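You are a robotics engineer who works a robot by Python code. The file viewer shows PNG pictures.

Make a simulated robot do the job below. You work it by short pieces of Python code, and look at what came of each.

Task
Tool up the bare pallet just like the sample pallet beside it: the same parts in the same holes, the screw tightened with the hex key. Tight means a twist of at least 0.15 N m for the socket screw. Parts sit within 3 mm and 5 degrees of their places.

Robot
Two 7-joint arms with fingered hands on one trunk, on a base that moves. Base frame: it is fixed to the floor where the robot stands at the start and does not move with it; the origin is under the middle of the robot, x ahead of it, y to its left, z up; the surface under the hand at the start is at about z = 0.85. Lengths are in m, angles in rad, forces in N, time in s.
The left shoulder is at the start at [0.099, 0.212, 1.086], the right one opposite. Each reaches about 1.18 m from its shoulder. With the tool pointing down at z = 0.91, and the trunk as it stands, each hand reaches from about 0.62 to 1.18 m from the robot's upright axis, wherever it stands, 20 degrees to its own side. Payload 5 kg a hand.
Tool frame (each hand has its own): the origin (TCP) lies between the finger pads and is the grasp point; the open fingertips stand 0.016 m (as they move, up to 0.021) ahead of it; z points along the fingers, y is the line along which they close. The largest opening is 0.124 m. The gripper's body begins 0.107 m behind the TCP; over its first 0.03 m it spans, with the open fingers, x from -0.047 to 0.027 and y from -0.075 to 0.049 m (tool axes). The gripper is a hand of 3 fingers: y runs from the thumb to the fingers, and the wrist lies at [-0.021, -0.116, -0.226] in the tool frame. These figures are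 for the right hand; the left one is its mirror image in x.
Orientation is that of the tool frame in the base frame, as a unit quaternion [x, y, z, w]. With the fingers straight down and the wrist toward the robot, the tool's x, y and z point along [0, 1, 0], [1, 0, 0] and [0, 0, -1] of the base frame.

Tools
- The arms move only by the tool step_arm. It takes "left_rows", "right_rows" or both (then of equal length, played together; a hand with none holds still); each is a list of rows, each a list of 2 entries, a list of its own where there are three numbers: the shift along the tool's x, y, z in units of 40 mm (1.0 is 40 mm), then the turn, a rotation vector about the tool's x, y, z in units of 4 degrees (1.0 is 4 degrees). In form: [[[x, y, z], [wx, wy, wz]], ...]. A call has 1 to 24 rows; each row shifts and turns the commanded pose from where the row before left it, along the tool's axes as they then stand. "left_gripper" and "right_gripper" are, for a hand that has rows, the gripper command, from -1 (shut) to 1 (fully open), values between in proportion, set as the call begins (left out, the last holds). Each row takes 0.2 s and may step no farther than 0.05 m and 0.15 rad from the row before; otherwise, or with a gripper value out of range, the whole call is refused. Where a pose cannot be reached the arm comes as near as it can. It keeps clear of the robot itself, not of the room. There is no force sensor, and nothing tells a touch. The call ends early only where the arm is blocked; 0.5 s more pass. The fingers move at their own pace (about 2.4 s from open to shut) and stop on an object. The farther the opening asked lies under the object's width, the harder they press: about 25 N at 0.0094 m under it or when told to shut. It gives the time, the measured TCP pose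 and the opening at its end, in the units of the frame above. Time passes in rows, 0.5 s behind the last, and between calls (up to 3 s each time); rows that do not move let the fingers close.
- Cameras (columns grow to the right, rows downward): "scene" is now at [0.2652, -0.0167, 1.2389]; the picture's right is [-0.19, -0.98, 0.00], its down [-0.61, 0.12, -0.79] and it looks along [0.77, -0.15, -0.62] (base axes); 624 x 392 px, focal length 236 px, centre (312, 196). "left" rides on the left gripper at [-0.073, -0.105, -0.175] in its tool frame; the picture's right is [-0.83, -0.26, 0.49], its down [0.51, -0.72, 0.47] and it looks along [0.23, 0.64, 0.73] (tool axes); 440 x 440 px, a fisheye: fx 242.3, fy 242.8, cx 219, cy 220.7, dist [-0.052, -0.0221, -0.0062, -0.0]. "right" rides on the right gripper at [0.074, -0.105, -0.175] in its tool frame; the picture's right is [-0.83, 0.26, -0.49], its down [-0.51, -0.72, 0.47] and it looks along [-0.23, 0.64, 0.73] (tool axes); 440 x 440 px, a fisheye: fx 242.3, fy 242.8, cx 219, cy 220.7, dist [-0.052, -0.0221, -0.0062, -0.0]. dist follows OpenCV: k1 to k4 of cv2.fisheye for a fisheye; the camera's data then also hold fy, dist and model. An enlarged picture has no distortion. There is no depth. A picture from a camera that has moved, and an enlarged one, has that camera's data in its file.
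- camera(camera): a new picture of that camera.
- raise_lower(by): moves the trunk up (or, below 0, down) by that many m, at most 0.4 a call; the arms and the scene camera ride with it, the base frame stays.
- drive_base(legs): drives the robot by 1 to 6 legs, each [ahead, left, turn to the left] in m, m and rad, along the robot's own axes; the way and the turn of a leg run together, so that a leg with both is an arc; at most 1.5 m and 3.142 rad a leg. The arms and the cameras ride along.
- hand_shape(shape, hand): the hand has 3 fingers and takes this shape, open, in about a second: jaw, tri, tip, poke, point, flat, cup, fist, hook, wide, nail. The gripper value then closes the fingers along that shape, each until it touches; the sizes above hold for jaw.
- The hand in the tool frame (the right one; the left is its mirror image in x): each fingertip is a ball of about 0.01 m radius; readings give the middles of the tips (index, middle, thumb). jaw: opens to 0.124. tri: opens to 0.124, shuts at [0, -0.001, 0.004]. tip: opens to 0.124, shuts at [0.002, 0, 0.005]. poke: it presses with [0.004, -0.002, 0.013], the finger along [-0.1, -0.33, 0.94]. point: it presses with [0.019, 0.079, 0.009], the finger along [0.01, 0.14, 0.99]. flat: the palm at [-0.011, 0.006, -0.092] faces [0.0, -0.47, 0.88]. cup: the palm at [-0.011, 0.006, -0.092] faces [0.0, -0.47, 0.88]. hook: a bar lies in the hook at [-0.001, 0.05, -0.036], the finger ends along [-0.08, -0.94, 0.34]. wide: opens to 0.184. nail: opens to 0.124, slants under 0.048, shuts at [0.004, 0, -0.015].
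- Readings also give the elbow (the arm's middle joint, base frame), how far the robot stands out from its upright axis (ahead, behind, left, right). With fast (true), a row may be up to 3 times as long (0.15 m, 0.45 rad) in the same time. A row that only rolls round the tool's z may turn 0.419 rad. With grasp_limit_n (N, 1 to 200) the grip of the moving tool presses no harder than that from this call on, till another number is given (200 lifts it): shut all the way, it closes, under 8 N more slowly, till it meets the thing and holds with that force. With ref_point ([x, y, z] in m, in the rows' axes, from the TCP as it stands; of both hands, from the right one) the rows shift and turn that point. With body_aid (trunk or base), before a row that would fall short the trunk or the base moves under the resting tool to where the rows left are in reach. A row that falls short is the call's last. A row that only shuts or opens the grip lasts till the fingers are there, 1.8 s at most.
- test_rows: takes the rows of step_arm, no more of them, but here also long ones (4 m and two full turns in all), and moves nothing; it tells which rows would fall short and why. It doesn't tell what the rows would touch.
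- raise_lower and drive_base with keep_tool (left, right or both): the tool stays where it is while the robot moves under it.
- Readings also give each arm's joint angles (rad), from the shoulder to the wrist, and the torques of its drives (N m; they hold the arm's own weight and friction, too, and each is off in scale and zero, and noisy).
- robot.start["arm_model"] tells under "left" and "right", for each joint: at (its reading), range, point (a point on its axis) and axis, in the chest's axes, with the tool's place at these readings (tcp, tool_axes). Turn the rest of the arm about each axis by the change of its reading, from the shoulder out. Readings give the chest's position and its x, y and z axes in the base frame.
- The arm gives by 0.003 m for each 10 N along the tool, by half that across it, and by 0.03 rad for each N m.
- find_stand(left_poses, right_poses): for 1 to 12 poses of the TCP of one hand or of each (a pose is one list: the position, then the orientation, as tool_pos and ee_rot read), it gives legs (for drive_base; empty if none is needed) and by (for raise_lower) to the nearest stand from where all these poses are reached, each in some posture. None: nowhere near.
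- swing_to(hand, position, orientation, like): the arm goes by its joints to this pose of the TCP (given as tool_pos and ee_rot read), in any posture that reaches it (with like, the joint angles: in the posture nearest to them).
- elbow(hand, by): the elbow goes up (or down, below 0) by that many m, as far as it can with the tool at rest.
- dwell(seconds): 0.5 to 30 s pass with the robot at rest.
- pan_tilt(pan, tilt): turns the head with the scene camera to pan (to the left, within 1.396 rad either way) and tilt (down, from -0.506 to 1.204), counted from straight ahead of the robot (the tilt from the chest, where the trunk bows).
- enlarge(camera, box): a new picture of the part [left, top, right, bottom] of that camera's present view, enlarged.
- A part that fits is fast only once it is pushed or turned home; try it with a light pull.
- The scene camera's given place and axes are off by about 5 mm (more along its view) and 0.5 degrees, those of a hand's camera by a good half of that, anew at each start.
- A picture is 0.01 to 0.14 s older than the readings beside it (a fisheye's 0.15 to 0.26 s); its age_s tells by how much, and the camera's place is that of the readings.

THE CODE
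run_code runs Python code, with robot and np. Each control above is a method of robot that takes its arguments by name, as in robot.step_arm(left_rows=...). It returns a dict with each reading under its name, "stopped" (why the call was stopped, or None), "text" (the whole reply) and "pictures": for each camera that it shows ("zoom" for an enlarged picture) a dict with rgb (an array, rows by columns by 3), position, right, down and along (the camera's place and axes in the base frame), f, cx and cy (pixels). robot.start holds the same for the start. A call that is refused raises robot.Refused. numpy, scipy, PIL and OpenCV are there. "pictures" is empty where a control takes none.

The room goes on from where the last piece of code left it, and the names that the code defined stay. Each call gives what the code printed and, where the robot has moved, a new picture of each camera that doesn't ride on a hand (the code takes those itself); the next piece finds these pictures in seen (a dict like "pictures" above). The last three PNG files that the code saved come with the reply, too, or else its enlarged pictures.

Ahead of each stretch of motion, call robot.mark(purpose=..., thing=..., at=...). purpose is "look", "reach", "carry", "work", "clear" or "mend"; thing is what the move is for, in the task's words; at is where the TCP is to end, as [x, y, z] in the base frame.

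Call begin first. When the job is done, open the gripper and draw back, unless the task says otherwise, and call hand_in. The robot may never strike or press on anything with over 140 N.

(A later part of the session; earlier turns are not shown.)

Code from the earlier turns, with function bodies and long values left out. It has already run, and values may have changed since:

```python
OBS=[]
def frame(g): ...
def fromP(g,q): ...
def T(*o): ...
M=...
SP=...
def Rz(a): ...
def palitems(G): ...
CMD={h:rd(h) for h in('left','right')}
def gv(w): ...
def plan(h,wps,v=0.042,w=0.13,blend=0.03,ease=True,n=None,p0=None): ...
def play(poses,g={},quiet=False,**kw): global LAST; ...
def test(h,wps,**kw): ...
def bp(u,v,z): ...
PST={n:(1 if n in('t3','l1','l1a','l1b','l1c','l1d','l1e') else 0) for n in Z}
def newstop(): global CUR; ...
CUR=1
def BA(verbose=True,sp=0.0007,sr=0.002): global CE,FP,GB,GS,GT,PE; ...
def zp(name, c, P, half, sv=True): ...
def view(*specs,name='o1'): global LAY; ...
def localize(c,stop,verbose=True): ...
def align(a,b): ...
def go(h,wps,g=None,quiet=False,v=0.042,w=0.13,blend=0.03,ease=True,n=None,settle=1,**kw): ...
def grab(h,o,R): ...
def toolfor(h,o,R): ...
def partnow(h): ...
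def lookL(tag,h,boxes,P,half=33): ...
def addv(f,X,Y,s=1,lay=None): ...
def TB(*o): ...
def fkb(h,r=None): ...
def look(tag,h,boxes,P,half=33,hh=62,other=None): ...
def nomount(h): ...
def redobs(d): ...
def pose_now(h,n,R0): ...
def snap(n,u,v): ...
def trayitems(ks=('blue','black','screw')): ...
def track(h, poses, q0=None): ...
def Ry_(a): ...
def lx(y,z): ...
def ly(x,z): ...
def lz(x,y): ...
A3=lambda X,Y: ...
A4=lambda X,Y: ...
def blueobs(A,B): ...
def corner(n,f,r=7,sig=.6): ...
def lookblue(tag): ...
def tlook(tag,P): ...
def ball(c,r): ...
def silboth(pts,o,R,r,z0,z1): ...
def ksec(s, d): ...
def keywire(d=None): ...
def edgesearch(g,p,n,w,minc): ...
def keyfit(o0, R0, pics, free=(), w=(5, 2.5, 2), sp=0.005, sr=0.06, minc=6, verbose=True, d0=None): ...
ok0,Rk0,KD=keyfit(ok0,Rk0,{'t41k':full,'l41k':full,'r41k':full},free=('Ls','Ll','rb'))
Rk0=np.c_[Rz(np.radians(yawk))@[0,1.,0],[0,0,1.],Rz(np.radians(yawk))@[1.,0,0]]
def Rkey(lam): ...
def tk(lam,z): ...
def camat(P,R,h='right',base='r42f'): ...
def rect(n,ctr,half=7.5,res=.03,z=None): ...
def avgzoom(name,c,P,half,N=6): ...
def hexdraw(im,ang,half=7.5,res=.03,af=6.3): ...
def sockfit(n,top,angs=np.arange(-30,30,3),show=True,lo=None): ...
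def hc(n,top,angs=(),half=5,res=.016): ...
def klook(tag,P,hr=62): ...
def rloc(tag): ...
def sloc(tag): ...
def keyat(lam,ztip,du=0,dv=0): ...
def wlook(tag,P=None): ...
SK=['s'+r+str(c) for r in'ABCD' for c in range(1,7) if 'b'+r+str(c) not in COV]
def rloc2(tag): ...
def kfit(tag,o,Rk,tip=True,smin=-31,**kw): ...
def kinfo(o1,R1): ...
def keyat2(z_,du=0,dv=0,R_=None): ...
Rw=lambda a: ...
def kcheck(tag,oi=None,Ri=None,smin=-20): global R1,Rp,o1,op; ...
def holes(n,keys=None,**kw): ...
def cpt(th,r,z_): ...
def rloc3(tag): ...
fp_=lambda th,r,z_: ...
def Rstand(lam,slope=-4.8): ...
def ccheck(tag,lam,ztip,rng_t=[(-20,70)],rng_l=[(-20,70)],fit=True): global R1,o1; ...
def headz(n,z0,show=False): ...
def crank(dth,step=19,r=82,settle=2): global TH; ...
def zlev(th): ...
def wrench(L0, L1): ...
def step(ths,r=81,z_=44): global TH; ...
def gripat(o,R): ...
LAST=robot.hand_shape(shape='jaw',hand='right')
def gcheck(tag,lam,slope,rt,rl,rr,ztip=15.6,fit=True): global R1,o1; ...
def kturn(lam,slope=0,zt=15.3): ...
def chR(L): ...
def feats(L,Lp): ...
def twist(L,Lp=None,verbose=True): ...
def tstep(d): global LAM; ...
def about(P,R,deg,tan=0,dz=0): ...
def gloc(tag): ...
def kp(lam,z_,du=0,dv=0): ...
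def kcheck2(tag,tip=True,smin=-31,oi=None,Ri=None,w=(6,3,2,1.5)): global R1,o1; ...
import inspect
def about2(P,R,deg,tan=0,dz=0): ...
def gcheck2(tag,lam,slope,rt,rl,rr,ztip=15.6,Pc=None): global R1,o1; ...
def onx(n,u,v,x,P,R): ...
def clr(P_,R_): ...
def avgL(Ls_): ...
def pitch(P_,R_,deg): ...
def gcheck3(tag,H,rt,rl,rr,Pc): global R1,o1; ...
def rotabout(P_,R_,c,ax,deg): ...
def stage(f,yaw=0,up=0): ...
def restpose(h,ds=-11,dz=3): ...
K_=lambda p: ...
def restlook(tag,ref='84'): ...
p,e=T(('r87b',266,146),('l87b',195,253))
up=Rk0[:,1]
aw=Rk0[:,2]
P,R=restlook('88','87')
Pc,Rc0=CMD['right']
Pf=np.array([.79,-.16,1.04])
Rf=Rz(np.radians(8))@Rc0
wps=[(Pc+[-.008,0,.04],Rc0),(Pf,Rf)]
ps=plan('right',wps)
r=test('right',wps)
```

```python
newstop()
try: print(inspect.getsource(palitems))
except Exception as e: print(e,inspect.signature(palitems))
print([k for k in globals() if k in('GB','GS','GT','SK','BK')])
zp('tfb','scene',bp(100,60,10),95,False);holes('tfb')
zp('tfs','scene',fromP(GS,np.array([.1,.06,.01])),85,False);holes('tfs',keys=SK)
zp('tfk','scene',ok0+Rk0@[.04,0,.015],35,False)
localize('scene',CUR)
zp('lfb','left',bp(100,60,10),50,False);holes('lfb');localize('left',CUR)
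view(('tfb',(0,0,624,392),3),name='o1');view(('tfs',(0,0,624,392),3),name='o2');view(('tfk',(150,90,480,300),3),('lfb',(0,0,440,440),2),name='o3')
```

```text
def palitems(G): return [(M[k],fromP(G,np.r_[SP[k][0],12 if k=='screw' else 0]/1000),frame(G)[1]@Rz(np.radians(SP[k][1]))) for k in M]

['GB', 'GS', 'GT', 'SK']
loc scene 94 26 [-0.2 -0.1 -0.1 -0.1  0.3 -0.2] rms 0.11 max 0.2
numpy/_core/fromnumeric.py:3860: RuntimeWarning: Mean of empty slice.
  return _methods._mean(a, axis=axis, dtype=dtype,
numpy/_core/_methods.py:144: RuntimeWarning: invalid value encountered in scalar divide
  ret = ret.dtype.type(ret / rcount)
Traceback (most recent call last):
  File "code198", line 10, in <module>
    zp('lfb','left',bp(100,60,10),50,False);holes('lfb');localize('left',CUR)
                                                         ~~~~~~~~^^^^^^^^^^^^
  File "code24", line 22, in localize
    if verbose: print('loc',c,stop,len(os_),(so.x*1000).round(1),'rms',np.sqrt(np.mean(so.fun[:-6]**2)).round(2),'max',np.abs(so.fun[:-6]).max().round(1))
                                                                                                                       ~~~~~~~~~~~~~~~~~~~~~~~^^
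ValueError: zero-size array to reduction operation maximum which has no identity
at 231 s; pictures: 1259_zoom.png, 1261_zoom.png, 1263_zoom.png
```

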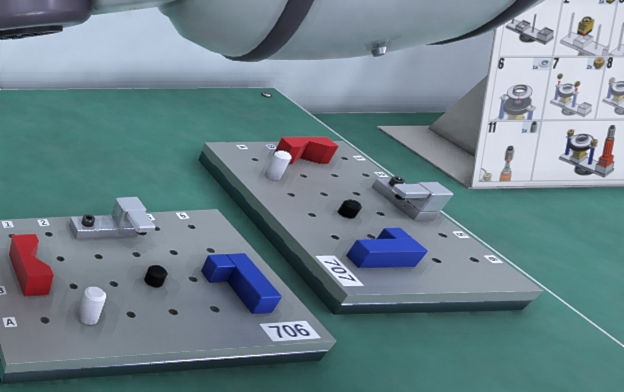

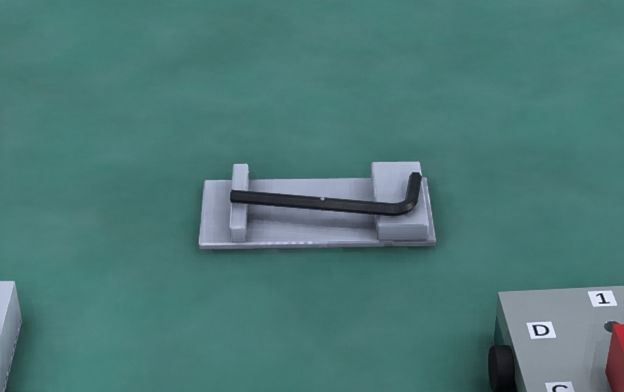

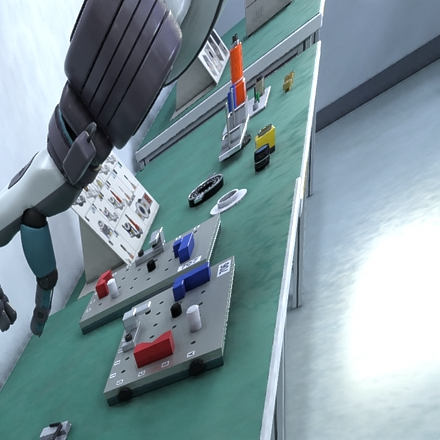

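```python
print(SP)
def items(G): return [(M[k],fromP(G,np.r_[SP[k][0],12 if k=='screw' else 0]/1000),frame(G)[1]@Rz(np.radians(SP[k][1]))) for k in SP if k in M]
zp('tfb','scene',bp(100,60,10),48,False);zp('tfs','scene',fromP(GS,np.array([.1,.06,.01])),42,False)
view(('tfb',(0,0,624,392),3,items(GB),(255,255,0),1),name='o1');view(('tfs',(0,0,624,392),3,items(GS),(255,255,0),1),name='o2')
zp('lfb','left',bp(100,60,10),30,False);holes('lfb')
if any(o[0]=='left' and PST[o[1]]==CUR for o in OBS): localize('left',CUR)
view(('lfb',(0,0,440,440),2,items(GB),(255,255,0),1),('lfb',(0,0,440,440),2),name='o3')
```

```text
{'red': ((0, 60), -90), 'blue': ((200, 20), 90), 'pin': ((40, 0), 0), 'black': ((120, 40), 0), 'screw': ((80, 120), 0), 'clamp': ((80, 120), 180)}
loc left 94 9 [-0.1 -0.2  0.3 -3.1 -0.2  0.9] rms 0.15 max 0.3
at 231 s; pictures: o1.png, o2.png, o3.png
```

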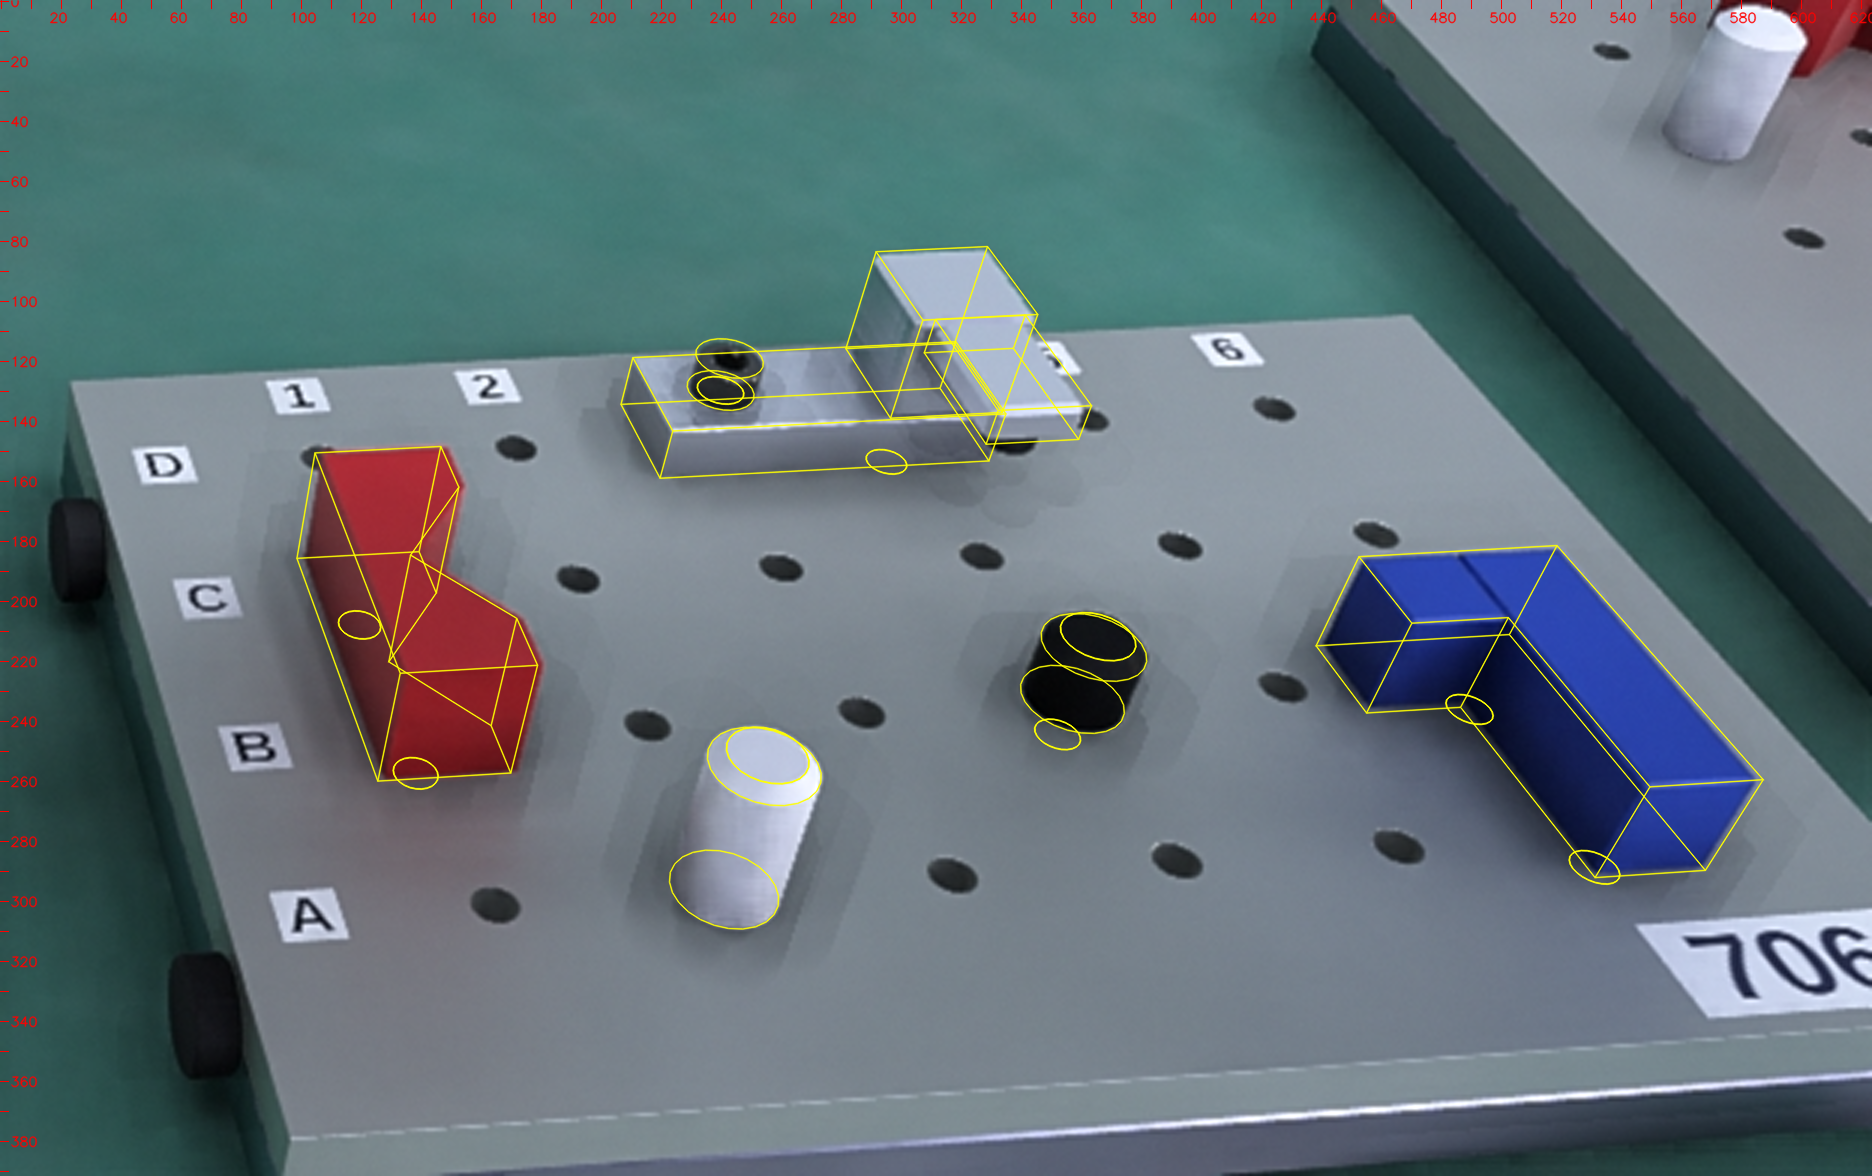

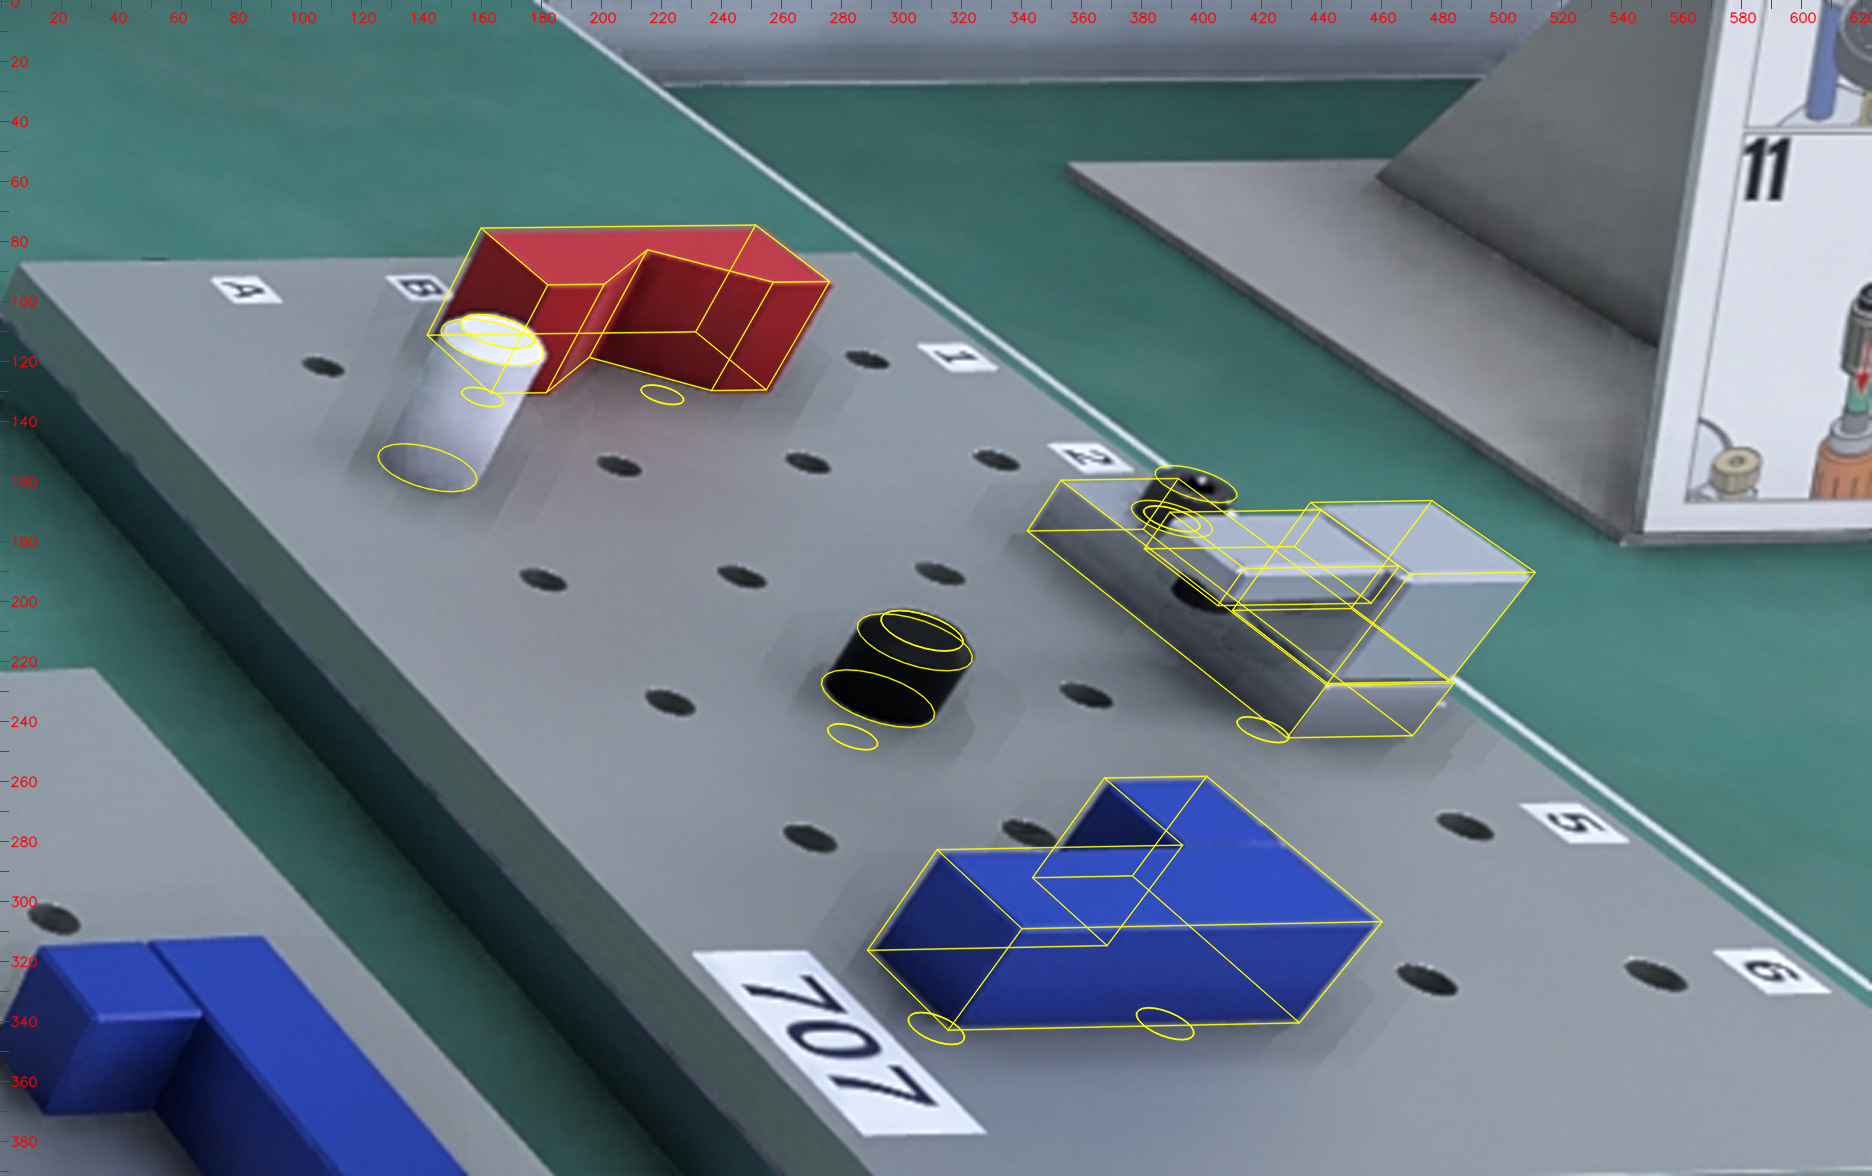

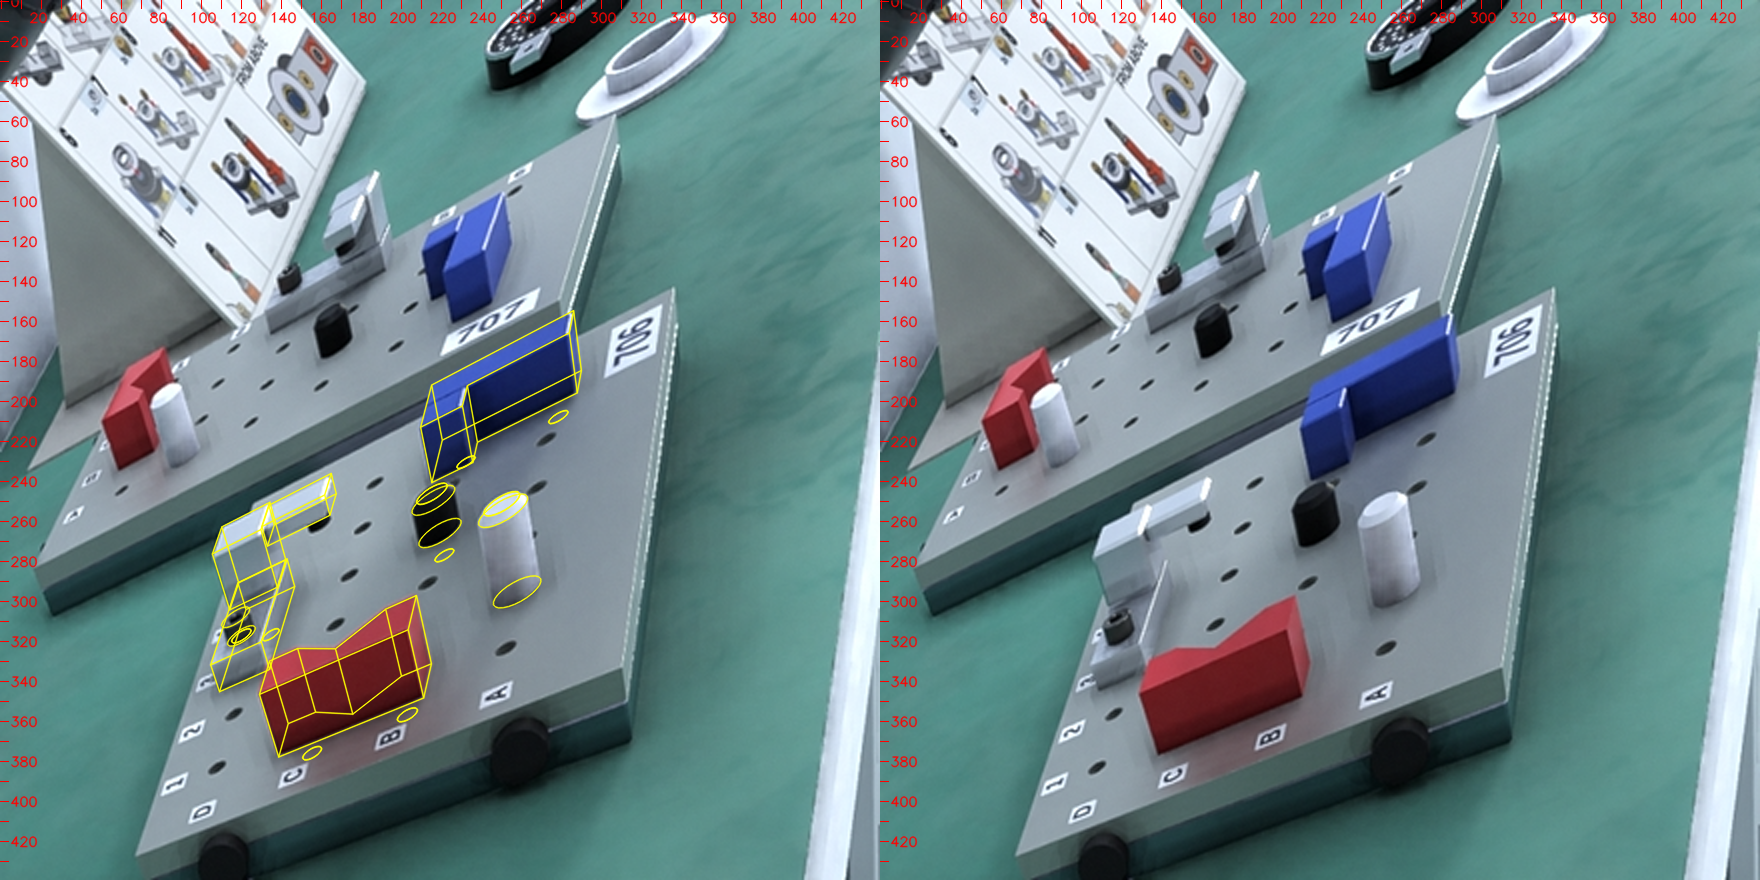

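Request:
hand_in()

```text
Handed in.
```

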